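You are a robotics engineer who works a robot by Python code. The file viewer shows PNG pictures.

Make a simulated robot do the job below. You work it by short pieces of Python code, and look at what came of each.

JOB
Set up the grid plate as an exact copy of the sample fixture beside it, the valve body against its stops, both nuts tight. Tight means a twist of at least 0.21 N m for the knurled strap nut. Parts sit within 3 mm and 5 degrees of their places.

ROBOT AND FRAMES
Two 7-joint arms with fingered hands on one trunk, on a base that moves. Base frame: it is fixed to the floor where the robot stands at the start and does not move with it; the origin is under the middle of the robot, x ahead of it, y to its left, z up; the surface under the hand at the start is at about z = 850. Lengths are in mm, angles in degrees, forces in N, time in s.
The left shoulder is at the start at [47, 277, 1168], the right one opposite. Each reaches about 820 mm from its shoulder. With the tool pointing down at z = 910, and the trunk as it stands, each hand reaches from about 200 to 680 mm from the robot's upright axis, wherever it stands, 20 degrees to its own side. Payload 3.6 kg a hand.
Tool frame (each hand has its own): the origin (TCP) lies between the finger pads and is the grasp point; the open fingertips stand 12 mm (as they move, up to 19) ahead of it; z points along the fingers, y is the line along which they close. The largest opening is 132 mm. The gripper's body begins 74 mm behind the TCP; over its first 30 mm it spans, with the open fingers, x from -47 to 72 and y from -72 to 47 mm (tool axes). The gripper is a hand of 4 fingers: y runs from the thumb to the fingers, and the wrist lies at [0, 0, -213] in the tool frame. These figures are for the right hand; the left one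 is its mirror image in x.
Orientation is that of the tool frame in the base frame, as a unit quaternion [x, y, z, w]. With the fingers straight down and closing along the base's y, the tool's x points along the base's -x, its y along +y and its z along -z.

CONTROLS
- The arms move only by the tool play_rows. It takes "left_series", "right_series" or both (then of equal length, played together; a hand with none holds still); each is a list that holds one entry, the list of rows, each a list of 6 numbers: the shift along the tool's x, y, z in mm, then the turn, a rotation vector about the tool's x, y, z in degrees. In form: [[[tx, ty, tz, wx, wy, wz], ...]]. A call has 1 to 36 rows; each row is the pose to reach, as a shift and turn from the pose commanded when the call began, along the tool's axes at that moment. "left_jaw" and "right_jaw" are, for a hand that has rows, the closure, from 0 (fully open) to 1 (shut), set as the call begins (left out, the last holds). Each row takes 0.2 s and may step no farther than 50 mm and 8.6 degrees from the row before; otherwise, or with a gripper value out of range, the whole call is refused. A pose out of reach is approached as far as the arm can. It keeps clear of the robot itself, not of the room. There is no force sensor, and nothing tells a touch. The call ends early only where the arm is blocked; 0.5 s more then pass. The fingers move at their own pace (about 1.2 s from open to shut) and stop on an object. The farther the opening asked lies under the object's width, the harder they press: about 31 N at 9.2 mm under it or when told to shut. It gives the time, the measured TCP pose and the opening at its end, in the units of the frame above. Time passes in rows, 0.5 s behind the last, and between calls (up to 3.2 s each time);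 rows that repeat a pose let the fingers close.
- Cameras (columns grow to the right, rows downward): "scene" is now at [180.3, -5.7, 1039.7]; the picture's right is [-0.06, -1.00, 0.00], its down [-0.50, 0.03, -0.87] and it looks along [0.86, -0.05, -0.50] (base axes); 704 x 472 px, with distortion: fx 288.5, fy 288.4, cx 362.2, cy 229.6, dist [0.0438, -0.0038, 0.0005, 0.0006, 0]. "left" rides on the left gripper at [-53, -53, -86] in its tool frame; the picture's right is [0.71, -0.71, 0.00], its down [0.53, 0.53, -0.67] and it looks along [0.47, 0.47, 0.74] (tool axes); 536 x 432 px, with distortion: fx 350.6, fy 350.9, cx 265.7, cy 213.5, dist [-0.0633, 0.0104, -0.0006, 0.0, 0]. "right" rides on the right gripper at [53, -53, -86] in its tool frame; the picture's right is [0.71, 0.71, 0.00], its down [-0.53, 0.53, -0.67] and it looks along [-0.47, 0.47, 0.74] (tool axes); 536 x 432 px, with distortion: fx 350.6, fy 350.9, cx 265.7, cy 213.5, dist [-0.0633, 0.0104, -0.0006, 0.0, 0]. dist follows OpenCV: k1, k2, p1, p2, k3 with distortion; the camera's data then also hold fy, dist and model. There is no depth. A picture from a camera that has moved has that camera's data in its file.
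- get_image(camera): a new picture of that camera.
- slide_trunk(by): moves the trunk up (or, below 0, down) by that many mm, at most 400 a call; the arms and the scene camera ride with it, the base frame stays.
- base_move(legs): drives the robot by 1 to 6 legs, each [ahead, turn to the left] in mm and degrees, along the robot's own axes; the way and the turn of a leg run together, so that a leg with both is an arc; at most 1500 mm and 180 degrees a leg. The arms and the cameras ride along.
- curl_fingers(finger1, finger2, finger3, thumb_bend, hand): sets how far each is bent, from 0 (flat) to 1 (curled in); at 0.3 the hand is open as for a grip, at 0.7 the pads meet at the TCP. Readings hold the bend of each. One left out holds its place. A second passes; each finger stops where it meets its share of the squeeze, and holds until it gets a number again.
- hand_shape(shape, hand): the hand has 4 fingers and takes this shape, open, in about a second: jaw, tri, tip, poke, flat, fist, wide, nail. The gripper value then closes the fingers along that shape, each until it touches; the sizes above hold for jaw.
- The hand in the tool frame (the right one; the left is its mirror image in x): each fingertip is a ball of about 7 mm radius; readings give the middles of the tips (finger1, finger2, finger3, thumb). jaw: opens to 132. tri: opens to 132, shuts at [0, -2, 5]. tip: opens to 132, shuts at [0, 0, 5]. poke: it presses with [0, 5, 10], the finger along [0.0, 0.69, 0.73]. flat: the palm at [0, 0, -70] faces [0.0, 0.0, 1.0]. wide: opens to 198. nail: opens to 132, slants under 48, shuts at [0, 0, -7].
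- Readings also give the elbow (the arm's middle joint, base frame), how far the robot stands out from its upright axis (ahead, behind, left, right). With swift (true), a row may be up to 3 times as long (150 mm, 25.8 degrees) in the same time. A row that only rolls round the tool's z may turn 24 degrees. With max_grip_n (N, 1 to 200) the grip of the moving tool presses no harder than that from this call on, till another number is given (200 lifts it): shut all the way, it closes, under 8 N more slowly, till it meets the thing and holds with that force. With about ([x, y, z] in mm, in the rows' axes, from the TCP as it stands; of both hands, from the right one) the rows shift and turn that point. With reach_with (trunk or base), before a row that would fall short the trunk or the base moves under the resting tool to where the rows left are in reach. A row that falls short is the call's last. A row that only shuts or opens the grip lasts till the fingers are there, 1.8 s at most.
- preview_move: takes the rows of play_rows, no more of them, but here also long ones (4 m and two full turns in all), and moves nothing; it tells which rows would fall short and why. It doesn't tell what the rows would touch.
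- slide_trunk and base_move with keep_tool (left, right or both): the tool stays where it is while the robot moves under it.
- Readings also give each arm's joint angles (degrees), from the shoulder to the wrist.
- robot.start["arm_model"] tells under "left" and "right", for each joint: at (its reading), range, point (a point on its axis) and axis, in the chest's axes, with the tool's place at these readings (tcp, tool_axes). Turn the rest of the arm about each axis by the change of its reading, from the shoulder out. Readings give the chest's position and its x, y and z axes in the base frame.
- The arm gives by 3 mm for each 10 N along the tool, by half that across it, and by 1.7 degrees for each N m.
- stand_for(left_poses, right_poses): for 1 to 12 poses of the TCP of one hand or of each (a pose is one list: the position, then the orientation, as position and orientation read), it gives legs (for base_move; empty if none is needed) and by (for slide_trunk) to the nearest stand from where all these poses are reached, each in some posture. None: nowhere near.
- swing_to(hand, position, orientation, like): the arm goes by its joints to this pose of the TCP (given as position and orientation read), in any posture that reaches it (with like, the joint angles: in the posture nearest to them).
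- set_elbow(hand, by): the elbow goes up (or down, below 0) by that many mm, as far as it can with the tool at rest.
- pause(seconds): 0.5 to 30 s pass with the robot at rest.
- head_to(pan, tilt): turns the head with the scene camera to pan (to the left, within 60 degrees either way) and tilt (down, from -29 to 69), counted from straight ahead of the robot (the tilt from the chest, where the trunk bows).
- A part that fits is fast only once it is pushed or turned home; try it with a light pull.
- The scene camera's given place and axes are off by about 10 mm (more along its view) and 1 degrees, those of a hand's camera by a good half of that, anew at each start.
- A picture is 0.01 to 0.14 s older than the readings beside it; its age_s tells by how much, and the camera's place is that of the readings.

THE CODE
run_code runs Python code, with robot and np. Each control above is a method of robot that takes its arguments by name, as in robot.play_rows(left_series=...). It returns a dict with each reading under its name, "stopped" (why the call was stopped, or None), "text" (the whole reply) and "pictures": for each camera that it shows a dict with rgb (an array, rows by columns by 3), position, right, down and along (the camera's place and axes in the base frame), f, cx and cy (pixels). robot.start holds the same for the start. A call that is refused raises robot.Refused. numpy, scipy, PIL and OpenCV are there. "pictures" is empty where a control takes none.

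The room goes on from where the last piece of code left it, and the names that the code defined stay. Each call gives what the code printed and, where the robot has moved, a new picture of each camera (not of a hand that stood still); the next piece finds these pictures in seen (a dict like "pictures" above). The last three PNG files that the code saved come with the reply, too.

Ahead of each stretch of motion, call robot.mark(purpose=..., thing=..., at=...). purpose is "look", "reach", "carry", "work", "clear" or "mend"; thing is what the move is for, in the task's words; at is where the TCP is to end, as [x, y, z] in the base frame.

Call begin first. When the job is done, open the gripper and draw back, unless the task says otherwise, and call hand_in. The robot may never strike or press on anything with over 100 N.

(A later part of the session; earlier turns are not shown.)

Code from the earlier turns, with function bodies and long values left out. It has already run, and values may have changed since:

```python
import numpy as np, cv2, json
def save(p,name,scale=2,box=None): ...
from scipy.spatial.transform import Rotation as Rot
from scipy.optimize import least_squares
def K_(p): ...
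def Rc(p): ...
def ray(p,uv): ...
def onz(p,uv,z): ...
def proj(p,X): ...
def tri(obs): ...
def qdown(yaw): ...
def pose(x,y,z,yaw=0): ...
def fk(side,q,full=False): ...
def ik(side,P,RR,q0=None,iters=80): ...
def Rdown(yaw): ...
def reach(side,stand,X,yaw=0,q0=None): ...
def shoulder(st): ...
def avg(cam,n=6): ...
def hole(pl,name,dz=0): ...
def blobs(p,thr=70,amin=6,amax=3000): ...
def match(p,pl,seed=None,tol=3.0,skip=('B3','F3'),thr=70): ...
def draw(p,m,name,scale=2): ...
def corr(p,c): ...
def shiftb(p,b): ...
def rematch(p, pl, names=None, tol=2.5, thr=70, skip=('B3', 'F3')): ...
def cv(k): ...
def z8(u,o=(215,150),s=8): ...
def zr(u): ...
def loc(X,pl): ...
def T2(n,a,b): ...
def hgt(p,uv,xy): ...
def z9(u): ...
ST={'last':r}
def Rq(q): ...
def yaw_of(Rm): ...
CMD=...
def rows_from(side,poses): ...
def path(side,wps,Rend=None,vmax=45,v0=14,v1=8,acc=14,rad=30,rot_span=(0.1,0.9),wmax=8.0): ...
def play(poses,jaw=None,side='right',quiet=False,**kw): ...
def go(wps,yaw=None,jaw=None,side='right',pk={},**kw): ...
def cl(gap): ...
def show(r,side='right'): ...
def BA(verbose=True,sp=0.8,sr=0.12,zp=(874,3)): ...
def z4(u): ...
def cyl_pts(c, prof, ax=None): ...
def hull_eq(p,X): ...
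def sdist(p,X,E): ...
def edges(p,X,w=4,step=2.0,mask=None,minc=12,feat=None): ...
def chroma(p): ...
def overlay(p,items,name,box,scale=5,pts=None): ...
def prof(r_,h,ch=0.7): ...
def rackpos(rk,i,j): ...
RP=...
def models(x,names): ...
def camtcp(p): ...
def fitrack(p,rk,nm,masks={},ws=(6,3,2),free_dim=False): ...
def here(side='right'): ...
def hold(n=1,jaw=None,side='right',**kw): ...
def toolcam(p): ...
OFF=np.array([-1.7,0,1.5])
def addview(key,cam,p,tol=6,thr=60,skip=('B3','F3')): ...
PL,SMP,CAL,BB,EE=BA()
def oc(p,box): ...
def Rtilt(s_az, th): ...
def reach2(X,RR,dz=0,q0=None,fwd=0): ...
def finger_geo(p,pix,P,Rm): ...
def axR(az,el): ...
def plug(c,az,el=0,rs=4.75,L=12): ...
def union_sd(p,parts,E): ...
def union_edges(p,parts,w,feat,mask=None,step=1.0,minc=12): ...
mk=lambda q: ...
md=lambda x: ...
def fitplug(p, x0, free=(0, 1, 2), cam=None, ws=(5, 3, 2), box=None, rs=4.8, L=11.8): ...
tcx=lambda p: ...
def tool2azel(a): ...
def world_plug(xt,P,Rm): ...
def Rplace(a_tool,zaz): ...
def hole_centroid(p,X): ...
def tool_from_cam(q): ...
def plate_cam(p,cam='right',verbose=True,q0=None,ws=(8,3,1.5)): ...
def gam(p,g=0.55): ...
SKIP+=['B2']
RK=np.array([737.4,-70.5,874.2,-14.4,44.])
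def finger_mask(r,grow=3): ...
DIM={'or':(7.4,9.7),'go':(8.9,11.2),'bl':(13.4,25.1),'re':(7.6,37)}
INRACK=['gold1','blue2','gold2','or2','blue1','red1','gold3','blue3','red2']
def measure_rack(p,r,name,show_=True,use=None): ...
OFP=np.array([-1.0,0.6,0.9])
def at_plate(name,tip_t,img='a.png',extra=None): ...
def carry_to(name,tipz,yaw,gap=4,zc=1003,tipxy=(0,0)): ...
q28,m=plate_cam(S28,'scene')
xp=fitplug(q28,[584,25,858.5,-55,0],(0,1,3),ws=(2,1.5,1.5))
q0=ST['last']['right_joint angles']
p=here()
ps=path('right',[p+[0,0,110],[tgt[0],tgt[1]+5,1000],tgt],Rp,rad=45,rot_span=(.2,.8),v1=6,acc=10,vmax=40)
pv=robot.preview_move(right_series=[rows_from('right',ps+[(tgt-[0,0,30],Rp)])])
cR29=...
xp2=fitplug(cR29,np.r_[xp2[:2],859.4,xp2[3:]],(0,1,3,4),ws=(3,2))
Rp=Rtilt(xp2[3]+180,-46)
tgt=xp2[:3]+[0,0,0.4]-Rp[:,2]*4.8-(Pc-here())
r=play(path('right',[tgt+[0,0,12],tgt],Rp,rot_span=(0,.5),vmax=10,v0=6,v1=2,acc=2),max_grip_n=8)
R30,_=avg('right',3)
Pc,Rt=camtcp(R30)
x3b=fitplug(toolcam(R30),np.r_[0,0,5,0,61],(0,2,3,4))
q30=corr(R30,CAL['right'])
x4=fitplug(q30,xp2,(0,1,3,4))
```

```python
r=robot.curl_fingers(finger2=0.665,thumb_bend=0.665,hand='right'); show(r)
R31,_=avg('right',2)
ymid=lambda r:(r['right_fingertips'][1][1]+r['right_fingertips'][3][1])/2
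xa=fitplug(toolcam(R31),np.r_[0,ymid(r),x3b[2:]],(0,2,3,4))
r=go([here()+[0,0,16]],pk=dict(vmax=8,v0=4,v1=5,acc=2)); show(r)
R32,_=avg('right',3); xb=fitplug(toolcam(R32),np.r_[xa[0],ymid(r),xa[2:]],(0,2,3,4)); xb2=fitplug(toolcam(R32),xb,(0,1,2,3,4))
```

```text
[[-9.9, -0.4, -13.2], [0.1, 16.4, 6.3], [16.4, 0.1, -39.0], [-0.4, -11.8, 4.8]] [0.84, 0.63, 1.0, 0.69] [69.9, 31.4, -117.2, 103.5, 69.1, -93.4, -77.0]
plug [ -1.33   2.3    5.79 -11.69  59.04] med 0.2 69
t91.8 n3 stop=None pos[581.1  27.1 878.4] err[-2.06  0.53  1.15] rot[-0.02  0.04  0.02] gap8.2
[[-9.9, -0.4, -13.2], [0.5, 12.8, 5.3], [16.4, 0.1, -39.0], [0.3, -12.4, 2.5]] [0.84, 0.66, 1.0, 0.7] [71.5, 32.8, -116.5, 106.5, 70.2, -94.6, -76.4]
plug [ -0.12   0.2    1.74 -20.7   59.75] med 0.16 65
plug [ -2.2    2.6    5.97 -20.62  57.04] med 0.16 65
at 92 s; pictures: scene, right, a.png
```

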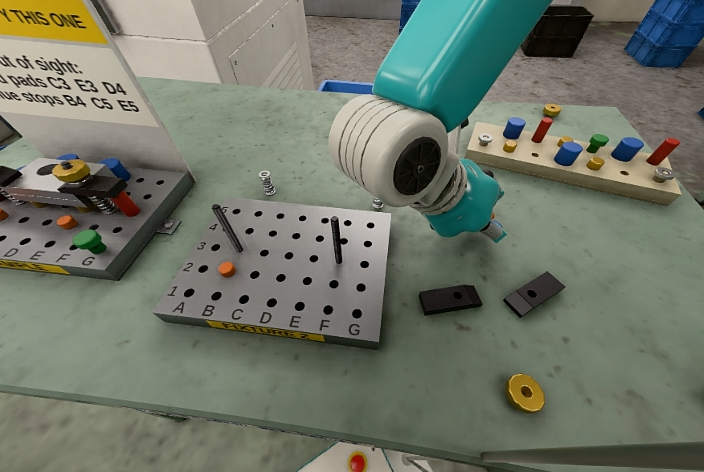

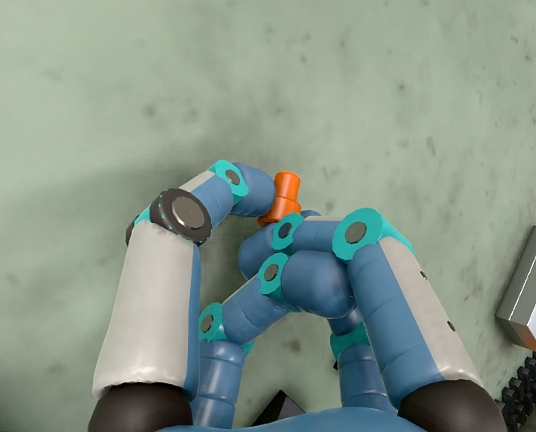

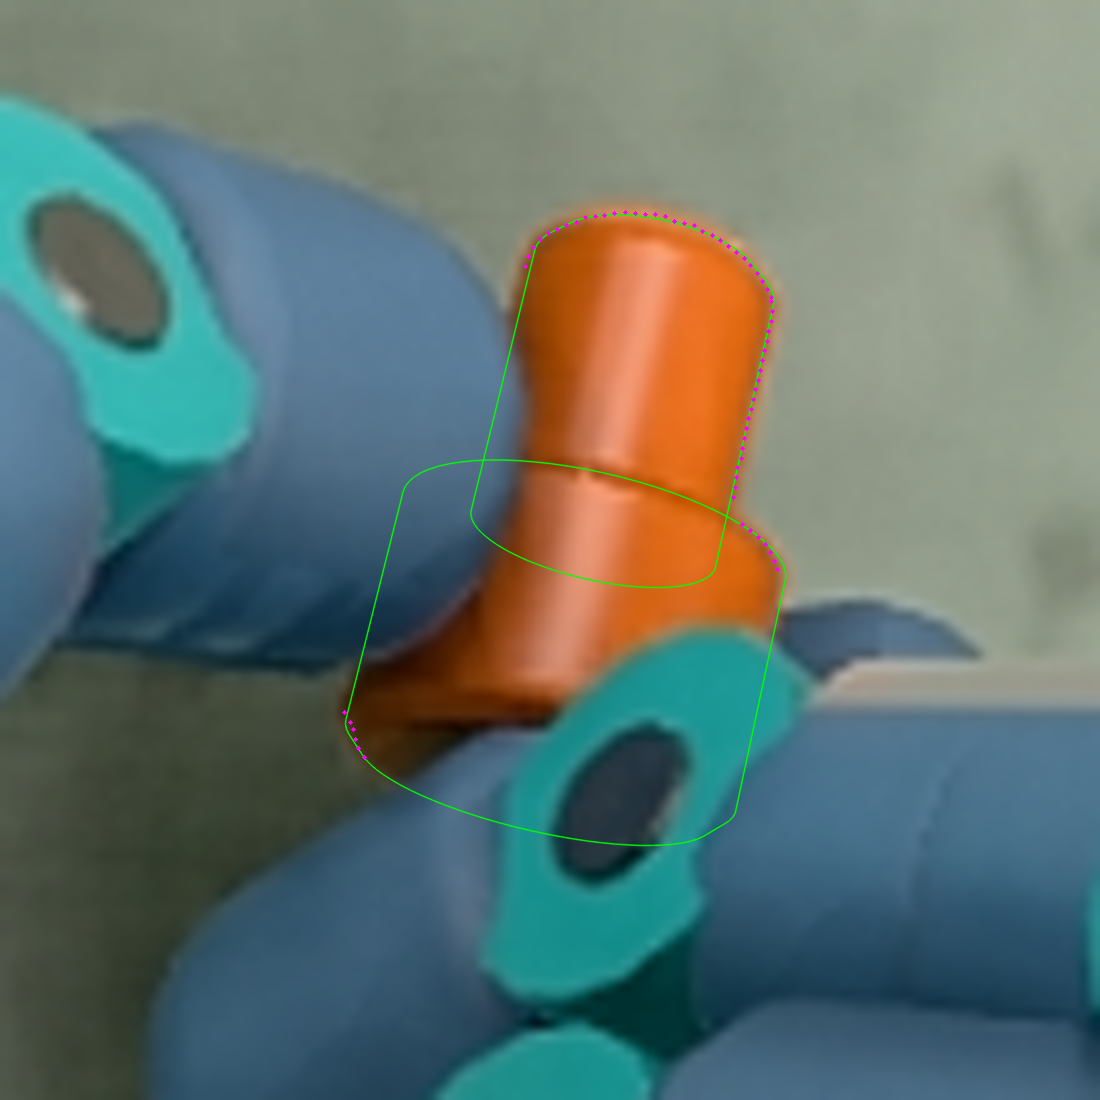

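```python
xt=np.array([-0.9,1.1,3.2,-20.6,58.5]); at=axR(xt[3],xt[4])[:,2]; tip_t=xt[:3]+at*16.8
Rf=Rplace(at,172-180); tgtE=hole(PL,'E2',8)-Rf@tip_t-OFP
print(np.degrees(Rot.from_matrix(CMD['right'][1].T@Rf).as_rotvec()))
mid=np.array([570,50,925.])
ps=path('right',[here()+[0,0,30],mid],Rf,rad=20,rot_span=(.25,1),vmax=20,v0=8,v1=5,acc=5,wmax=8.4)
ps2=[(np.array([540,90,1005.]),Rf),(np.r_[tgtE[:2],1005],Rf),(tgtE,Rf),(tgtE-[0,0,18],Rf)]
pv=robot.preview_move(right_series=[rows_from('right',ps+ps2)]); print(len(ps),pv['text'])
print([round(float(np.degrees(np.arccos(-p[1][2,2]))),0) for p in ps]); print([round(float(np.degrees(np.arctan2(-p[1][1,2],-p[1][0,2]))),0) for p in ps])
robot.mark(purpose="mend", thing="orange plug to E2", at=tgtE.tolist())
if 'every row' in pv['text']:
    r=play(ps); show(r)
    R33,_=avg('right',3); xc=fitplug(toolcam(R33),xt,(0,2,3,4))
    print(fitplug(toolcam(R32),xt,(0,2,3,4))); xc=fitplug(toolcam(R33),xt,(0,2,3,4))
```

```text
[-26.15 -38.14 155.66]
21 every row is in reach
right fingertips at the last pose, as now bent (base frame): [[456.0, 226.0, 901.0], [464.0, 241.0, 882.0], [423.0, 240.0, 909.0], [453.0, 219.0, 879.0]]
[46.0, 45.0, 43.0, 40.0, 38.0, 36.0, 33.0, 31.0, 29.0, 27.0, 25.0, 24.0, 23.0, 22.0, 22.0, 23.0, 24.0, 25.0, 27.0, 29.0, 32.0]
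[124.0, 122.0, 121.0, 120.0, 119.0, 119.0, 119.0, 120.0, 121.0, 124.0, 127.0, 132.0, 137.0, 143.0, 149.0, 155.0, 161.0, 165.0, 168.0, 171.0, 172.0]
t96.4 n21 stop=None pos[567.6  48.8 925.4] err[-2.4 -1.2  0.4] rot[ 0.   -0.15 -0.04] gap8.1
[[-9.9, -0.4, -13.2], [0.5, 12.8, 5.3], [16.4, 0.1, -39.0], [0.3, -12.4, 2.5]] [0.84, 0.66, 1.0, 0.7] [49.3, 52.5, -91.1, 136.8, 28.2, -105.9, 75.1]
plug [ -1.02   1.1    3.49 -18.14  59.79] med 0.09 66
plug [ -0.93   1.1    3.37 -20.33  58.81] med 0.14 64
[ -0.93   1.1    3.37 -20.33  58.81]
plug [ -1.02   1.1    3.49 -18.14  59.79] med 0.09 66
at 96 s; pictures: scene, right, a.png
```

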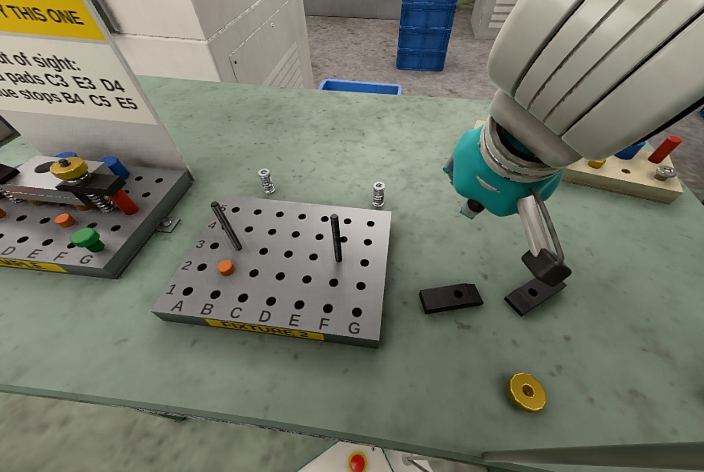

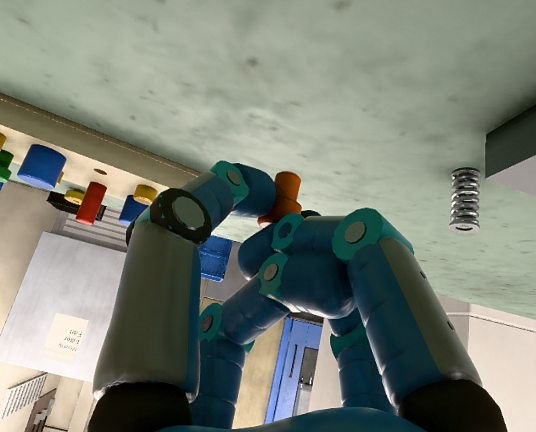

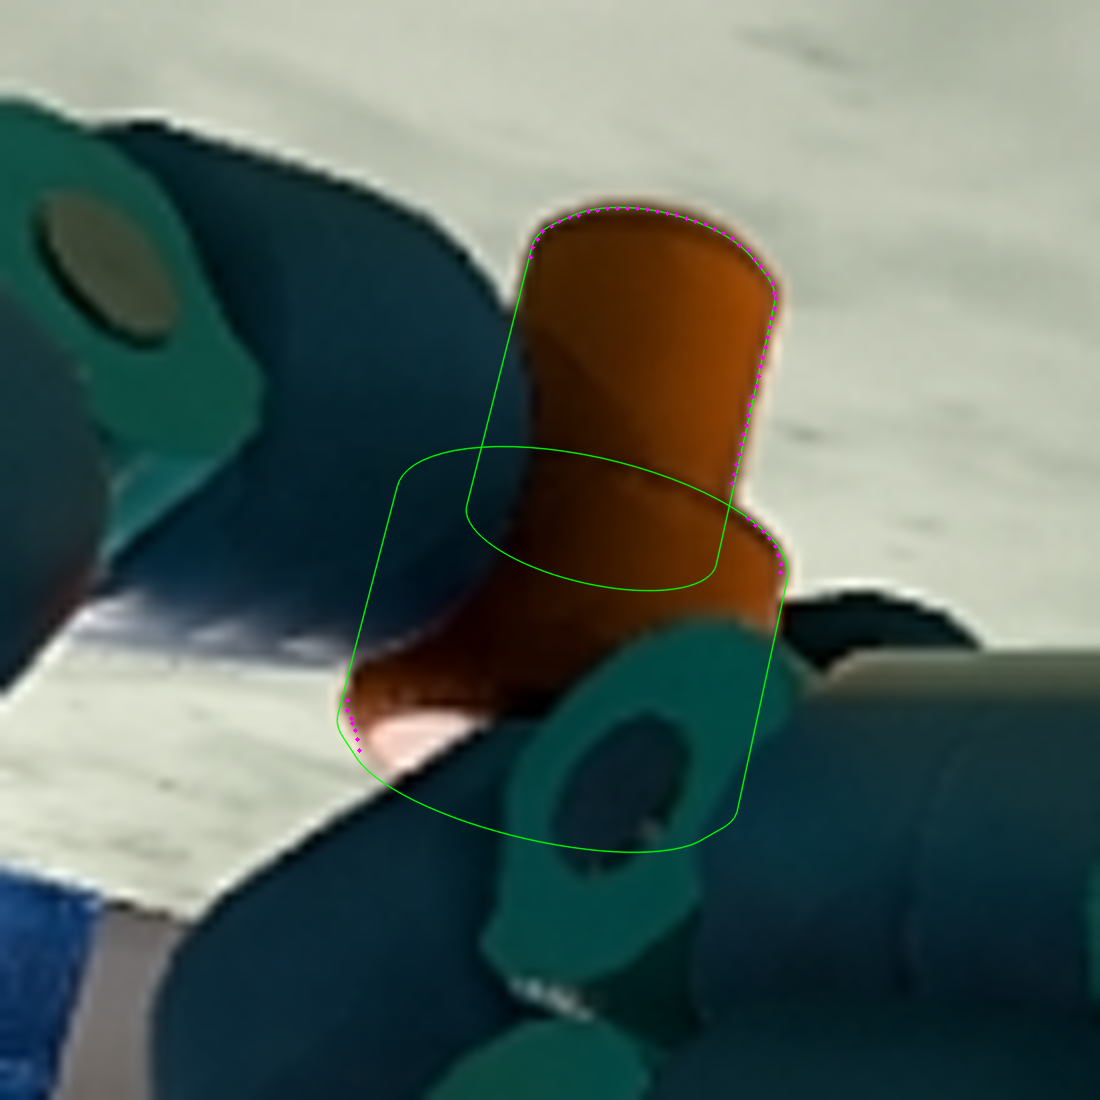

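```python
xt=np.array([-1.0,1.1,3.45,-19.2,59.3]); at=axR(xt[3],xt[4])[:,2]; tip_t=xt[:3]+at*16.8
Rf=Rplace(at,172-180); tgtE=hole(PL,'E2',4.5)-Rf@tip_t-OFP
ps=path('right',[[550,80,995],np.r_[tgtE[:2]+[-5,3],995],tgtE],Rf,rad=35,v0=10,v1=3,acc=7,vmax=38)
pv=robot.preview_move(right_series=[rows_from('right',ps)]); print(pv['text'][:60])
if 'every row' in pv['text']:
    r=play(ps); show(r)
    p34,_=avg('right',3); xd=fitplug(toolcam(p34),xt,(0,2,3,4),ws=(2,1.5))
    d,p34,q34=at_plate('E2',tip_t,'b.png')
```

```text
every row is in reach
right fingertips at the last pose, as 
t99.3 n13 stop=None pos[457.4 230.  897.7] err[-0.48  0.76 -0.16] rot[ 0.21  0.02 -0.21] gap8.1
[[-9.9, -0.4, -13.2], [0.5, 12.8, 5.3], [16.4, 0.1, -39.0], [0.3, -12.4, 2.5]] [0.84, 0.66, 1.0, 0.7] [79.0, 8.7, -107.4, 103.8, 59.1, -92.2, 95.8]
plug [ -1.27   1.1    4.71 -11.61  61.19] med 0.26 65
18 holes med 0.11 cam corr [ 0.67 -0.57  0.22 -0.13  0.12  0.15] bias 0.07
tip-hole [-0.22  0.79  3.91] tool-cmd [-1.29  1.28  0.3 ] tilt [29.13 -3.81]
at 99 s; pictures: scene, right, a.png, b.png
```

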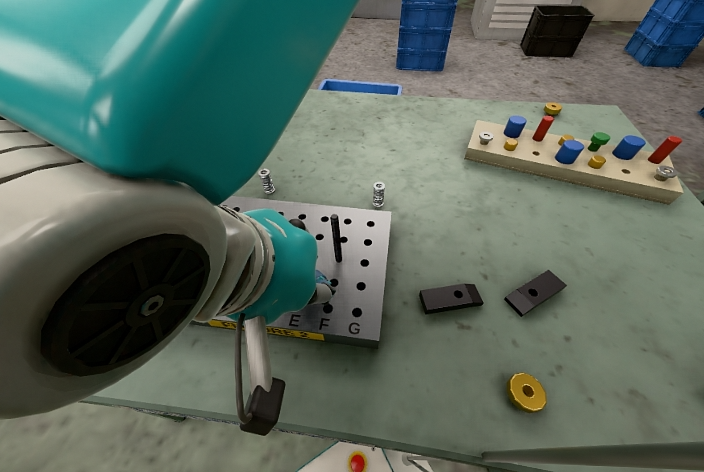

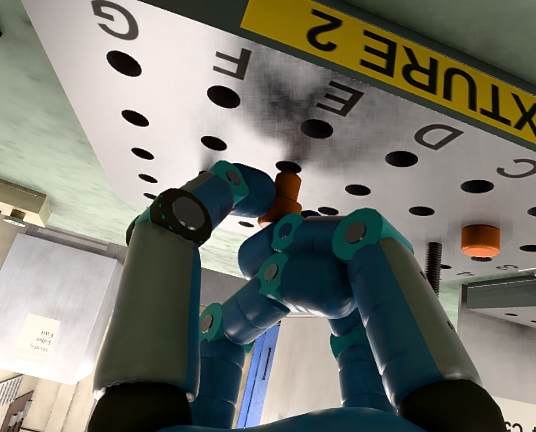

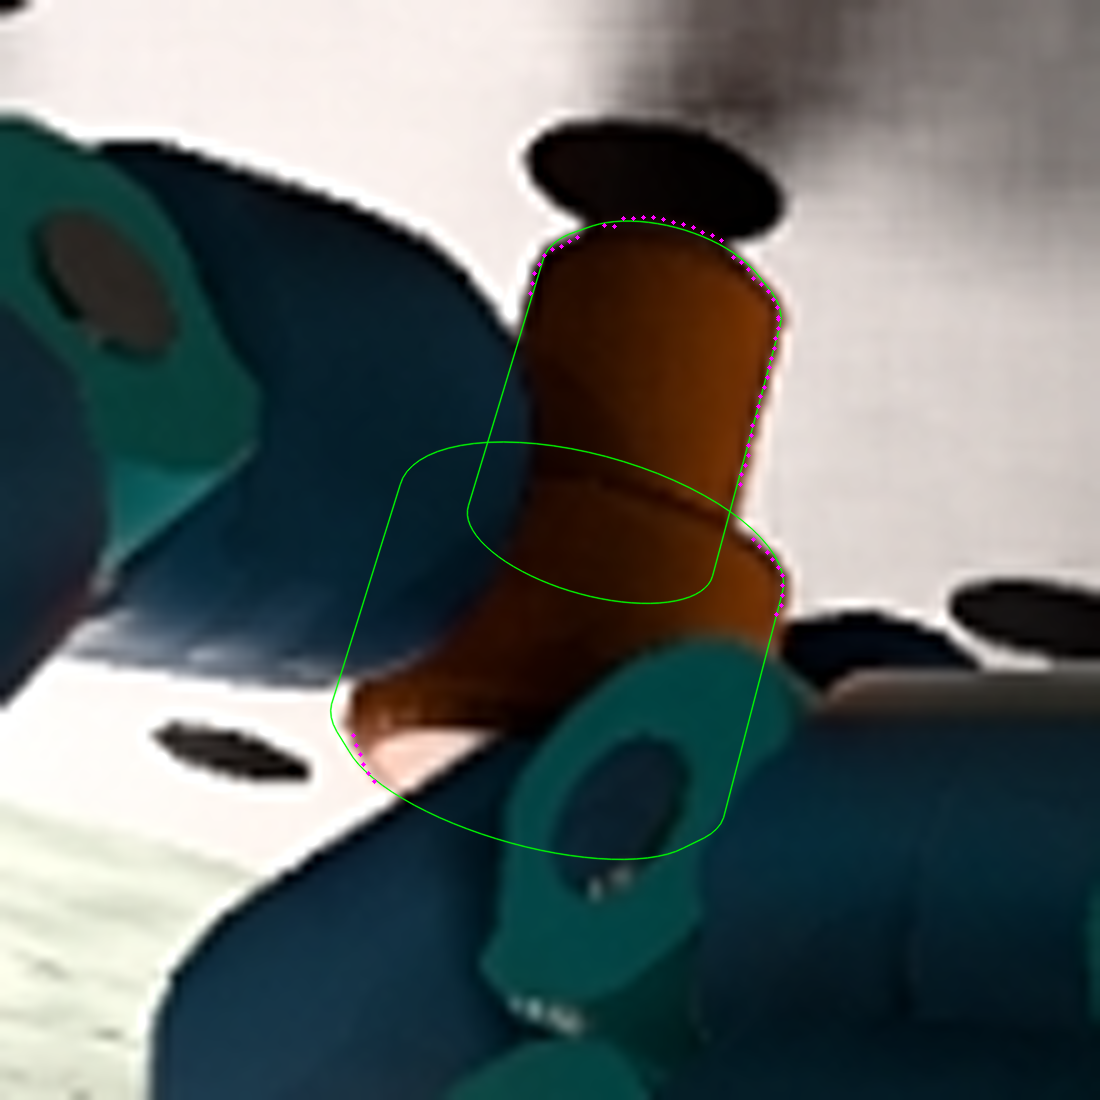

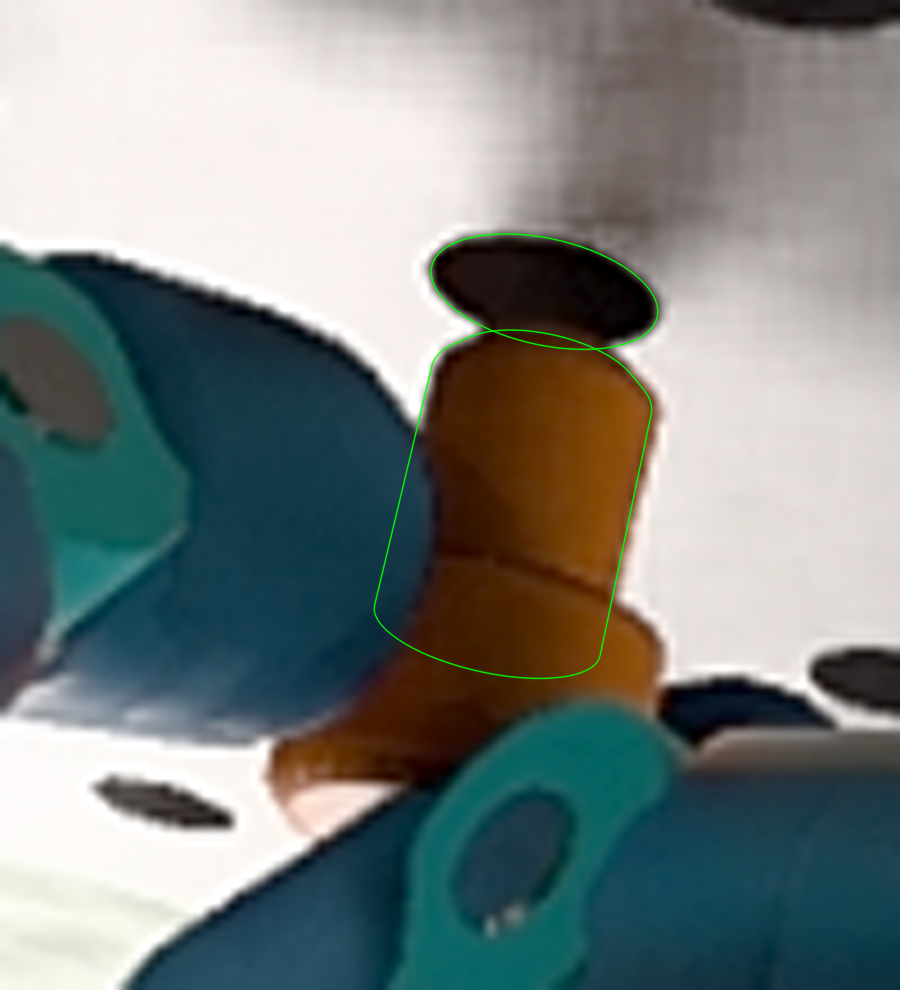

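```python
p=here()+[0.25,-0.9,0]; Rm=CMD['right'][1]
r=play([(p+[0,0,-z],Rm) for z in (1.5,3.2,4.4,5.7,7.0)]); show(r)
d,p35,q35=at_plate('E2',tip_t,'b.png')
```

```text
t100.6 n5 stop=None pos[456.6 229.2 891.3] err[-1.53  0.86  0.44] rot[ 0.21  0.02 -0.21] gap8.1
[[-9.9, -0.4, -13.2], [0.5, 12.8, 5.3], [16.4, 0.1, -39.0], [0.3, -12.4, 2.5]] [0.84, 0.66, 1.0, 0.7] [78.2, 8.3, -108.0, 103.0, 58.4, -91.8, 95.8]
15 holes med 0.12 cam corr [ 0.46 -0.73  0.75 -0.05  0.11  0.02] bias 0.08
tip-hole [-0.67  0.2  -2.98] tool-cmd [-1.97  1.59  0.41] tilt [29.08 -3.8 ]
at 101 s; pictures: scene, right, b.png
```

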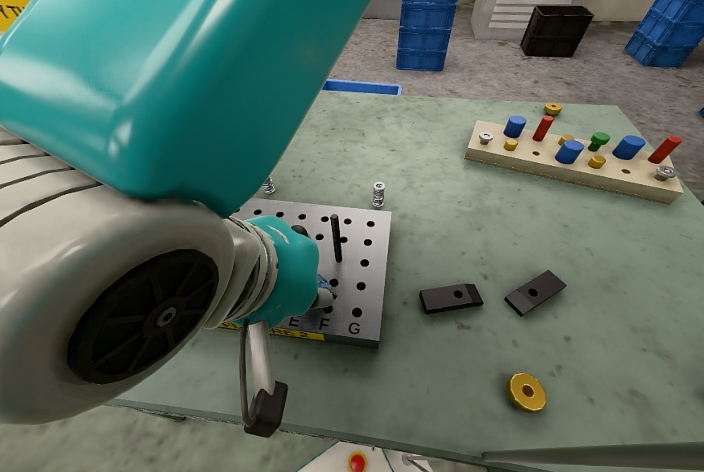

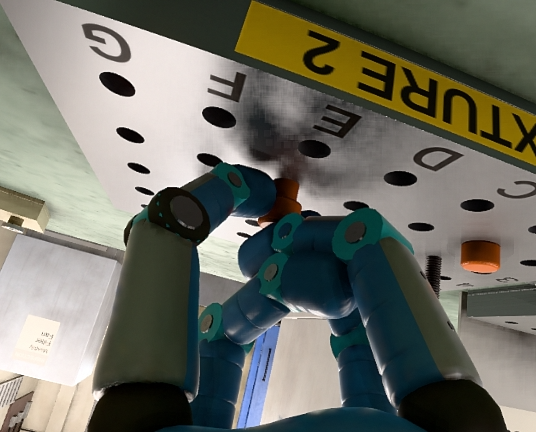

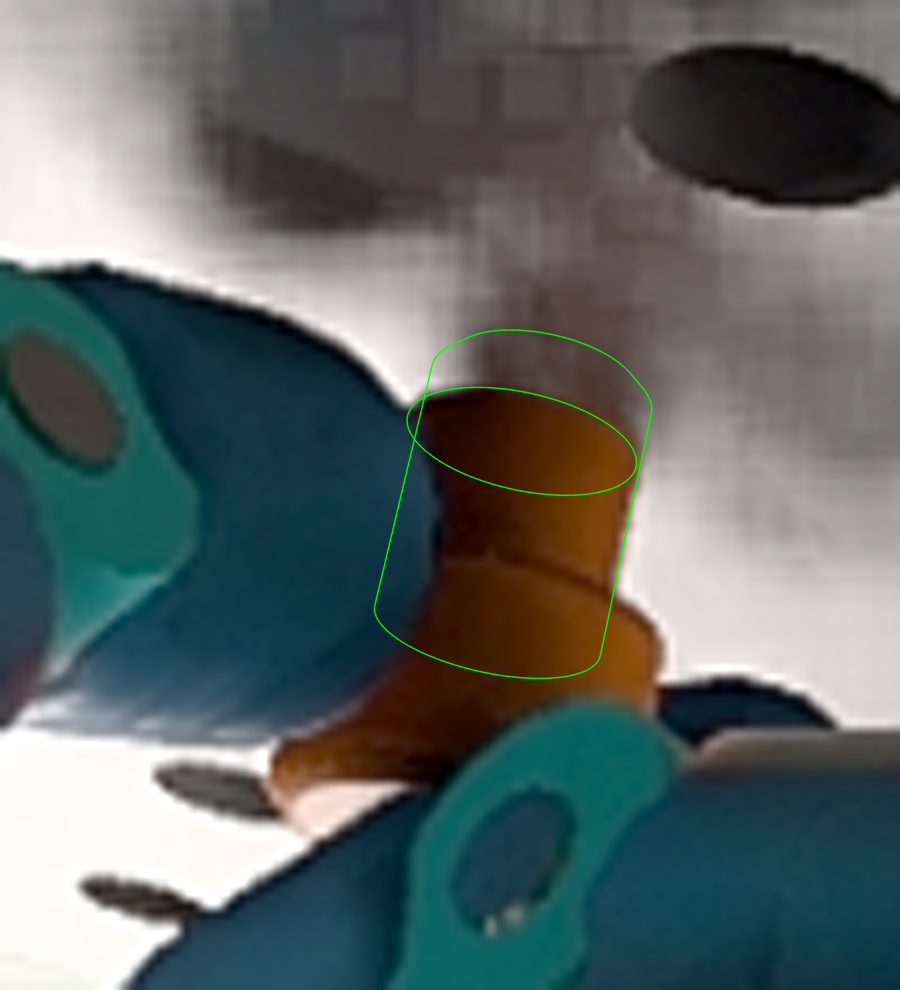

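```python
p=here()+[0.4,-0.2,0]
r=play([(p+[0,0,-z],Rm) for z in (1.8,3.6)])
robot.mark(purpose="clear", thing="orange plug at E2", at=here().tolist())
r=robot.curl_fingers(finger2=0.61,thumb_bend=0.61,hand='right'); show(r)
R36,_=avg('right',3); q36,m=plate_cam(R36)
overlay(gam(q36),[cyl_pts(hole(PL,'E2'),[(6.8,9.7),(7.4,9),(7.4,0)])],'b.png',(240,145,330,245),8)
```

```text
t101.3 n2 stop=None pos[457.1 229.1 887.8] err[-1.43  0.96  0.54] rot[ 0.21  0.02 -0.21] gap8.1
[[-9.9, -0.4, -13.2], [0.3, 20.6, 4.6], [16.4, 0.1, -39.0], [0.6, -19.7, 1.7]] [0.84, 0.62, 1.0, 0.59] [78.0, 8.3, -108.3, 102.7, 58.1, -91.5, 95.7]
13 holes med 0.12 cam corr [ 0.74 -1.3   1.07 -0.13  0.18  0.18] bias 0.09
at 103 s; pictures: scene, right, b.png
```

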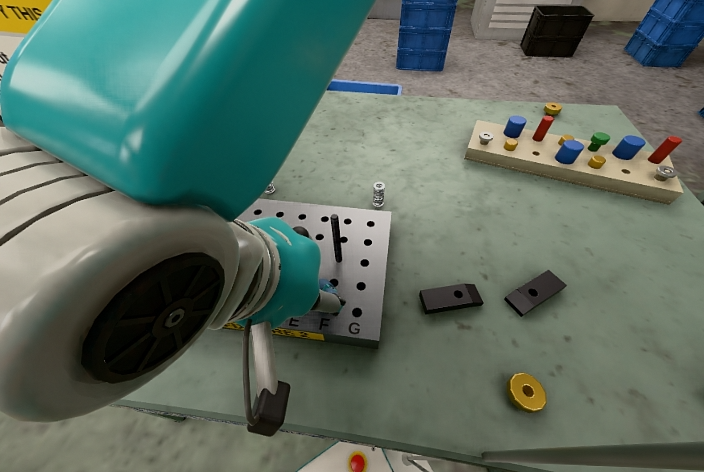

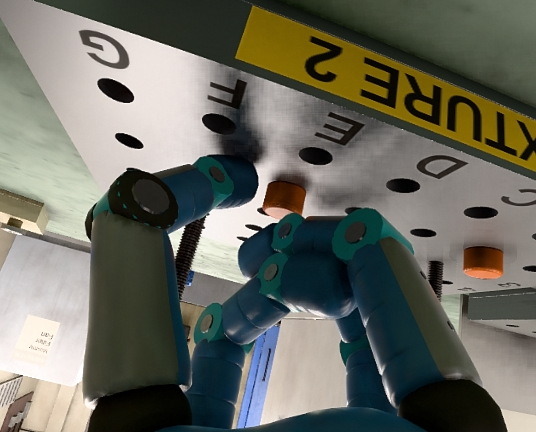

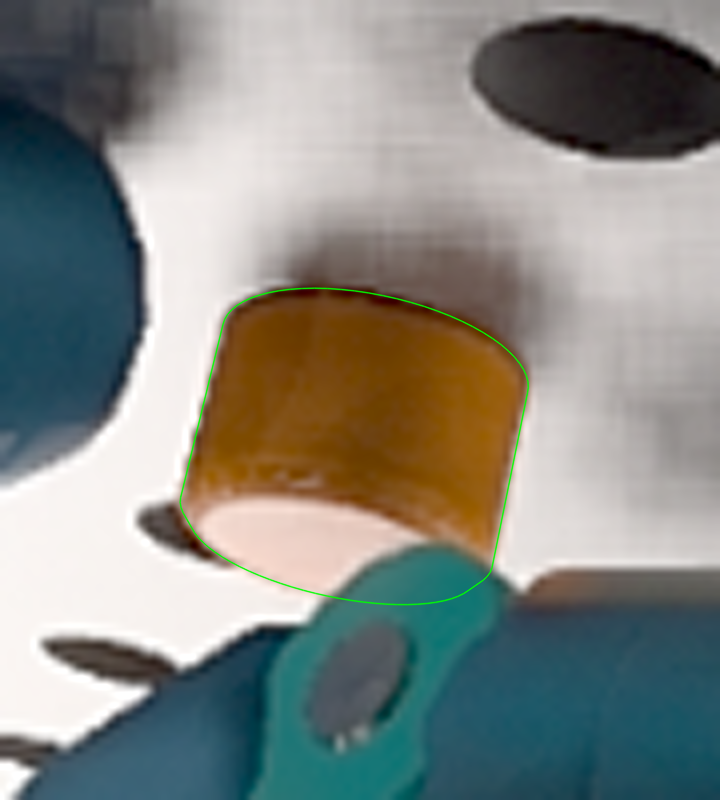

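```python
SKIP+=['E2']
def goto_rack(name,hover,gap,yaw=30.6,zc=1003,first=None,grip=10,mark=None):
    tgt=rackpos(RK,*RP[name])+[0,0,hover]-OFF; p=here(); u=(tgt-p)[:2]; u/=np.linalg.norm(u)
    w=([[p[0],p[1],zc]] if first is None else first)+[np.r_[tgt[:2]-u*25,max(zc-12,tgt[2]+25)],tgt]
    ps=path('right',w,Rdown(yaw),rad=[30]*(len(w)-2)+[45],rot_span=(.25,.85),v0=10,v1=6,acc=10)
    pv=robot.preview_move(right_series=[rows_from('right',ps)])
    if 'every row' not in pv['text']: print(pv['text']); return None
    robot.mark(purpose="reach", thing=mark or name, at=tgt.tolist())
    return play(ps,None if gap is None else cl(gap),max_grip_n=grip)
p=here()
r=go([p+[-1,0,25],p+[-8,2,100]],pk=dict(vmax=35,v0=5,v1=25,acc=6))
r=goto_rack('red1',68,28,first=[[520,150,1008]],mark='red heel post'); show(r)
R37,_=avg('right',2); d,rk=measure_rack(R37,r,'red1')
```

```text
t104.4 n6 stop=None pos[448.4 230.5 989.6] err[-2.13  0.36  2.34] rot[ 0.21  0.02 -0.21] gap15.3
t108.0 n16 stop=None pos[779.9 -81.3 941.5] err[-1.82  0.14  0.8 ] rot[ 0.08  0.14 -0.22] gap29.1
[[20.5, -0.2, 4.9], [0.6, 21.1, 5.2], [-21.1, -0.7, 4.4], [-0.3, -20.7, 5.3]] [0.62, 0.61, 0.62, 0.61] [80.1, 84.9, -120.1, 96.3, 101.2, -43.8, -63.6]
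rack [737.82 -71.59 874.36 -14.56] med 0.21 {'gold1': 0, 'blue2': 117, 'blue1': 42, 'red1': 64, 'gold3': 73} own [-0.18 -0.31] rel [  1.08  -1.23 -68.7 ] cam-cmd [-2.57 -0.29  2.36]
at 108 s; pictures: scene, right, a.png
```

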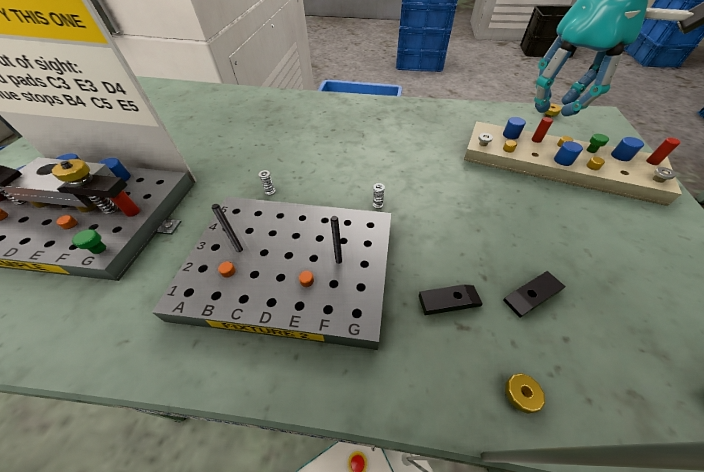

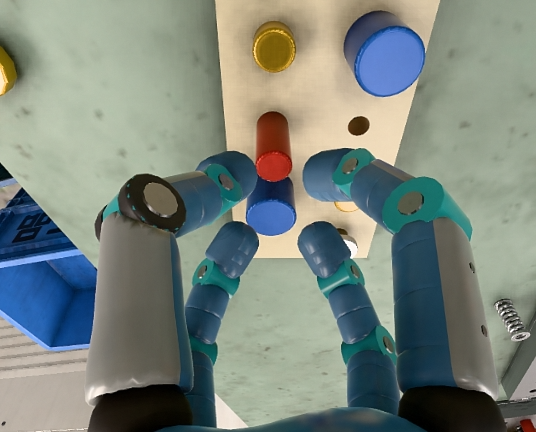

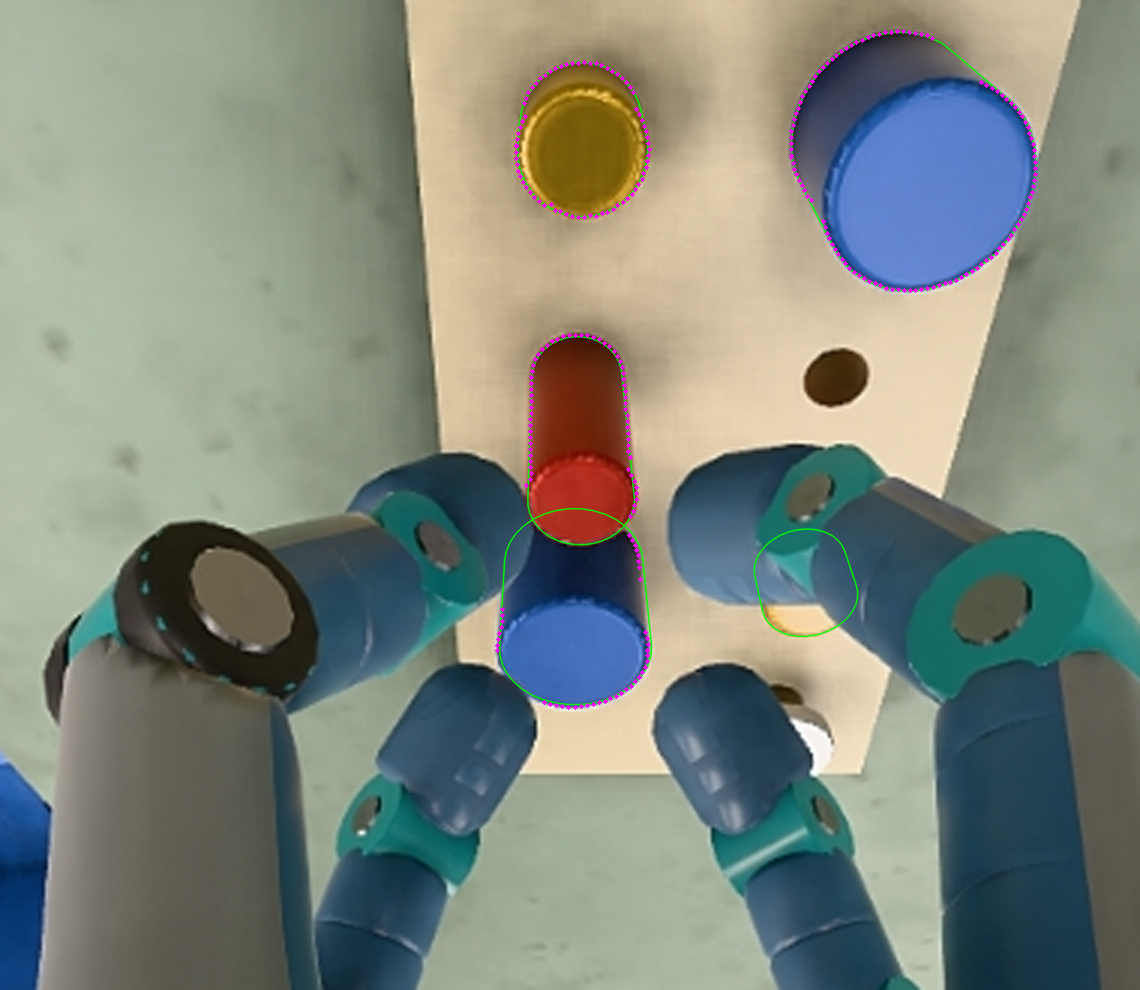

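```python
SH=12.0
def pin_parts(x,kind,L=None):
    L=SH if L is None else L
    A=Rot.from_euler('xy',[-x[4],x[3]],degrees=True).as_matrix()   # x[3]: lean toward +x with depth, x[4]: toward +y
    if kind=='gr':
        P=[cyl_pts(x[:3],[(7,0),(7,-15)],A),cyl_pts(x[:3],[(10.4,-14.5),(11,-15.2),(11,-22.5),(10,-23.5)],A)]
    else:
        r_,h=DIM[kind]; P=[cyl_pts(x[:3],[(r_-.3,0),(r_,-.3),(r_,-h+1),(r_-1,-h)],A)]
    return [p[::2] for p in P+[cyl_pts(x[:3],[(4.8,0),(4.8,L-.7),(4.1,L)],A)]],x[:3]+A[:,2]*L
def fit_inhand(p,r,kind,x0,sig=(0.6,0.6,1.0,2,2),img='b.png',ws=(4,2.5,1.5),zg=5):
    tc=toolcam(p); fm=finger_mask(r,2); x0=np.array(x0,float); x=x0.copy()
    mk=lambda u:not fm[int(u[1]),int(u[0])]
    ft=np.dstack([chroma(p),p['rgb'].astype(float).mean(2)*0.35])
    def pri(x):
        g=x[:2]-np.radians(x[3:5])*(x[2]-zg); g0=x0[:2]-np.radians(x0[3:5])*(x0[2]-zg)
        return np.r_[g-g0,x[2:]-x0[2:]]/sig
    for w in ws:
        E=union_edges(tc,pin_parts(x,kind)[0],w,ft,mk)
        if len(E)==0: print('no edges'); break
        s=least_squares(lambda x:np.r_[union_sd(tc,pin_parts(x,kind)[0],E)/1.0,pri(x)],x,loss='soft_l1',f_scale=.6); x=s.x
    parts,tip=pin_parts(x,kind); print('in hand',x,'tip',tip,'n',len(E),'med',np.median(np.abs(s.fun[:-5])).round(2))
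    if img: overlay(gam(tc,.7),parts,img,(222,125,342,275),6,E)
    return x,tip
def pick(name,d,h,gap,lift=26,grip=8,thing=None):
    tgt=here()+d+[0,0,h]
    robot.mark(purpose="reach", thing=thing or name, at=tgt.tolist())
    r=go([tgt+[0,0,20],tgt],pk=dict(vmax=20,v0=10,v1=3,acc=4))
    pa,_=avg('right',1)
    r=hold(1,cl(gap),max_grip_n=grip); show(r); pb,_=avg('right',2)
    robot.mark(purpose="carry", thing=thing or name, at=(tgt+[0,0,lift]).tolist())
    r=go([tgt+[0,0,lift]],pk=dict(vmax=10,v0=4,v1=8,acc=3)); show(r); pc_,_=avg('right',2)
    return r,pa,pb,pc_
r,pa,pb,pc_=pick('red1',d,30,11.5,thing='red heel post'); INRACK.remove('red1')
xh,tip=fit_inhand(pc_,r,'re',[0,0,30,0,0])
save(np.concatenate([p['rgb'][125:275,222:342] for p in (pa,pb,pc_)],1),'a.png',4)
```

```text
t109.2 n4 stop=None pos[780.4 -81.8 902.8] err[-2.4   0.87  0.8 ] rot[ 0.11  0.03 -0.22] gap29.1
t110.4 n1 stop=None pos[780.3 -82.2 902.7] err[-2.5   0.47  0.7 ] rot[ 0.11  0.03 -0.33] gap15.2
[[13.3, -0.3, 4.0], [0.1, 12.7, 4.3], [-12.8, 0.3, 3.5], [-0.2, -13.9, 4.7]] [0.67, 0.67, 0.67, 0.65] [76.1, 80.0, -122.0, 91.8, 102.3, -38.2, -64.1]
t111.7 n4 stop=None pos[780.2 -82.6 929.2] err[-2.6   0.07  1.2 ] rot[ 0.11  0.03 -0.33] gap14.5
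[[11.7, -0.3, 4.2], [0.1, 12.7, 4.3], [-12.8, 0.3, 3.5], [-0.4, -12.2, 4.4]] [0.67, 0.67, 0.67, 0.66] [79.1, 83.4, -121.2, 94.8, 101.7, -41.7, -63.9]
in hand [ 0.68 -0.75 27.86  4.61 -3.42] tip [ 1.65 -1.46 39.8 ] n 73 med 0.23
at 112 s; pictures: scene, right, b.png, a.png
```

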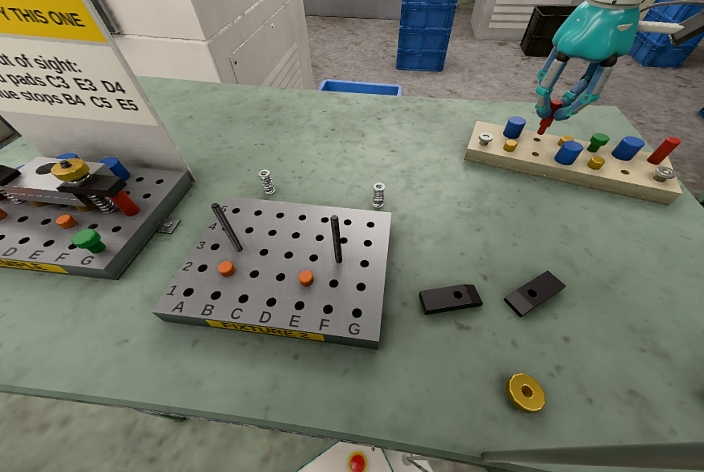

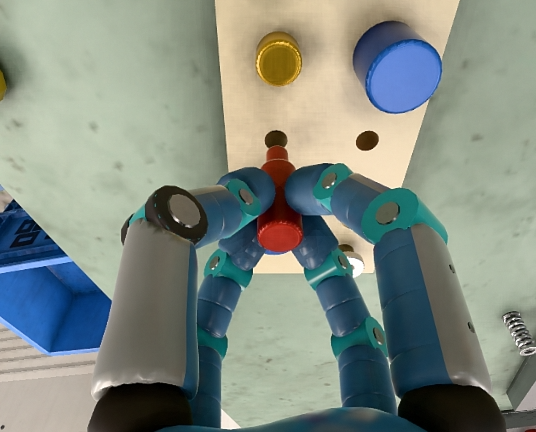

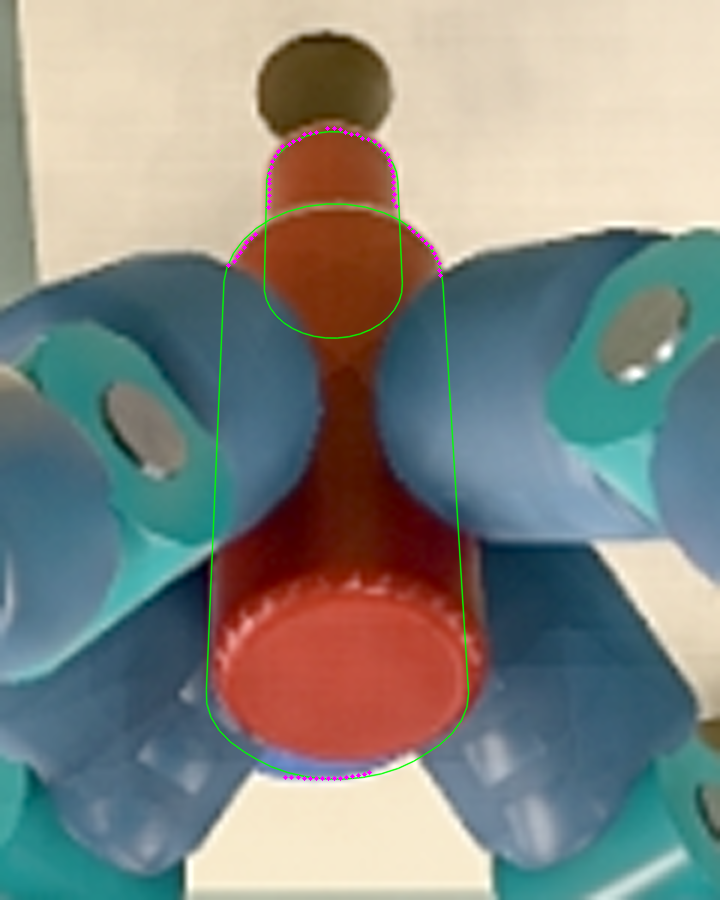

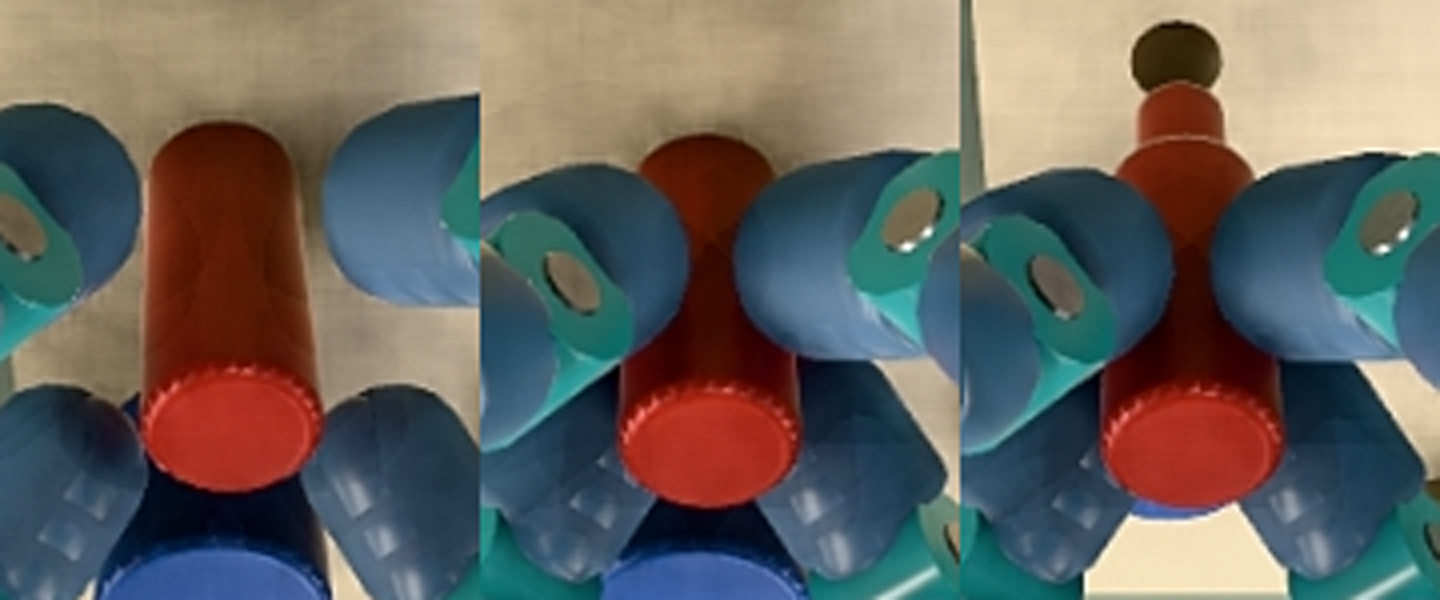

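```python
def cfeat(p,kind):
    im=p['rgb'].astype(float); R_,G_,B_=im[...,0],im[...,1],im[...,2]; s=im.sum(2)+40
    f={'re':R_-G_,'or':R_-B_,'go':(R_+G_)/2-B_,'bl':B_-G_,'gr':G_-np.maximum(R_,B_)}[kind]/s
    return (np.clip(f,0,None)*400)[...,None]
def fit_inhand(p,r,kind,x0,sig=(0.6,0.6,1.0,2,2),img='b.png',ws=(4,2.5,1.5),zg=4.5):
    tc=toolcam(p); t=r['right_fingertips']; fm=finger_mask({'right_fingertips':[t[0],t[3]]},2); x0=np.array(x0,float); x=x0.copy()
    mk=lambda u:not fm[int(u[1]),int(u[0])]; ft=cfeat(p,kind)
    def pri(x):
        g=x[:2]-np.radians(x[3:5])*(x[2]-zg); g0=x0[:2]-np.radians(x0[3:5])*(x0[2]-zg)
        return np.r_[g-g0,x[2:]-x0[2:]]/sig
    for w in ws:
        E=union_edges(tc,pin_parts(x,kind)[0],w,ft,mk,minc=25)
        if len(E)<8: print('NO EDGES'); return None,None
        def f(x):
            e=union_sd(tc,pin_parts(x,kind)[0],E); return np.r_[np.sign(e)*np.sqrt(2*(np.sqrt(1+(e/.5)**2)-1))*.6,pri(x)]
        s=least_squares(f,x); x=s.x
    parts,tip=pin_parts(x,kind); print('in hand',x,'tip',tip,'n',len(E),'med',np.median(np.abs(union_sd(tc,parts,E))).round(2))
    if img: overlay(gam(tc,.7),parts,img,(222,125,342,275),6,E)
    return x,tip
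xh,tip=fit_inhand(pc_,r,'re',[0,0,29,0,0],img=None)
robot.mark(purpose="carry", thing="red heel post to G3", at=hole(PL,'G3',30).tolist())
r=carry_to('G3',tip[2],45+PL[3],gap=4,zc=1010,tipxy=tip[:2]); show(r)
p38,_=avg('right',2); xh2,tip2=fit_inhand(p38,r,'re',xh)
d,_,_=at_plate('G3',tip2,None)
save(np.concatenate([p['rgb'][125:275,222:342] for p in (pc_,p38)],1),'a.png',5)
```

```text
in hand [ 0.8  -0.73 28.13  2.2  -2.32] tip [ 1.26 -1.21 40.11] n 147 med 0.35
t115.3 n16 stop=None pos[490.  172.9 919.6] err[-1.72  1.16  1.23] rot[-0.04  0.11 -0.05] gap14.6
[[11.7, -0.3, 4.2], [0.1, 12.7, 4.3], [-12.0, 0.1, 4.8], [-0.4, -12.2, 4.4]] [0.67, 0.67, 0.67, 0.66] [87.1, 37.0, -114.2, 119.6, 69.5, -53.0, 7.8]
in hand [ 0.75 -1.73 27.67  2.73 -4.39] tip [ 1.32 -2.65 39.62] n 138 med 0.41
11 holes med 0.11 cam corr [-1.63 -0.13 -0.38  0.04  0.09  0.08] bias 0.1
tip-hole [ 0.43 -0.09  5.17] tool-cmd [-1.37  1.47  1.59] tilt [-0.28  0.12]
at 115 s; pictures: scene, right, b.png, a.png
```

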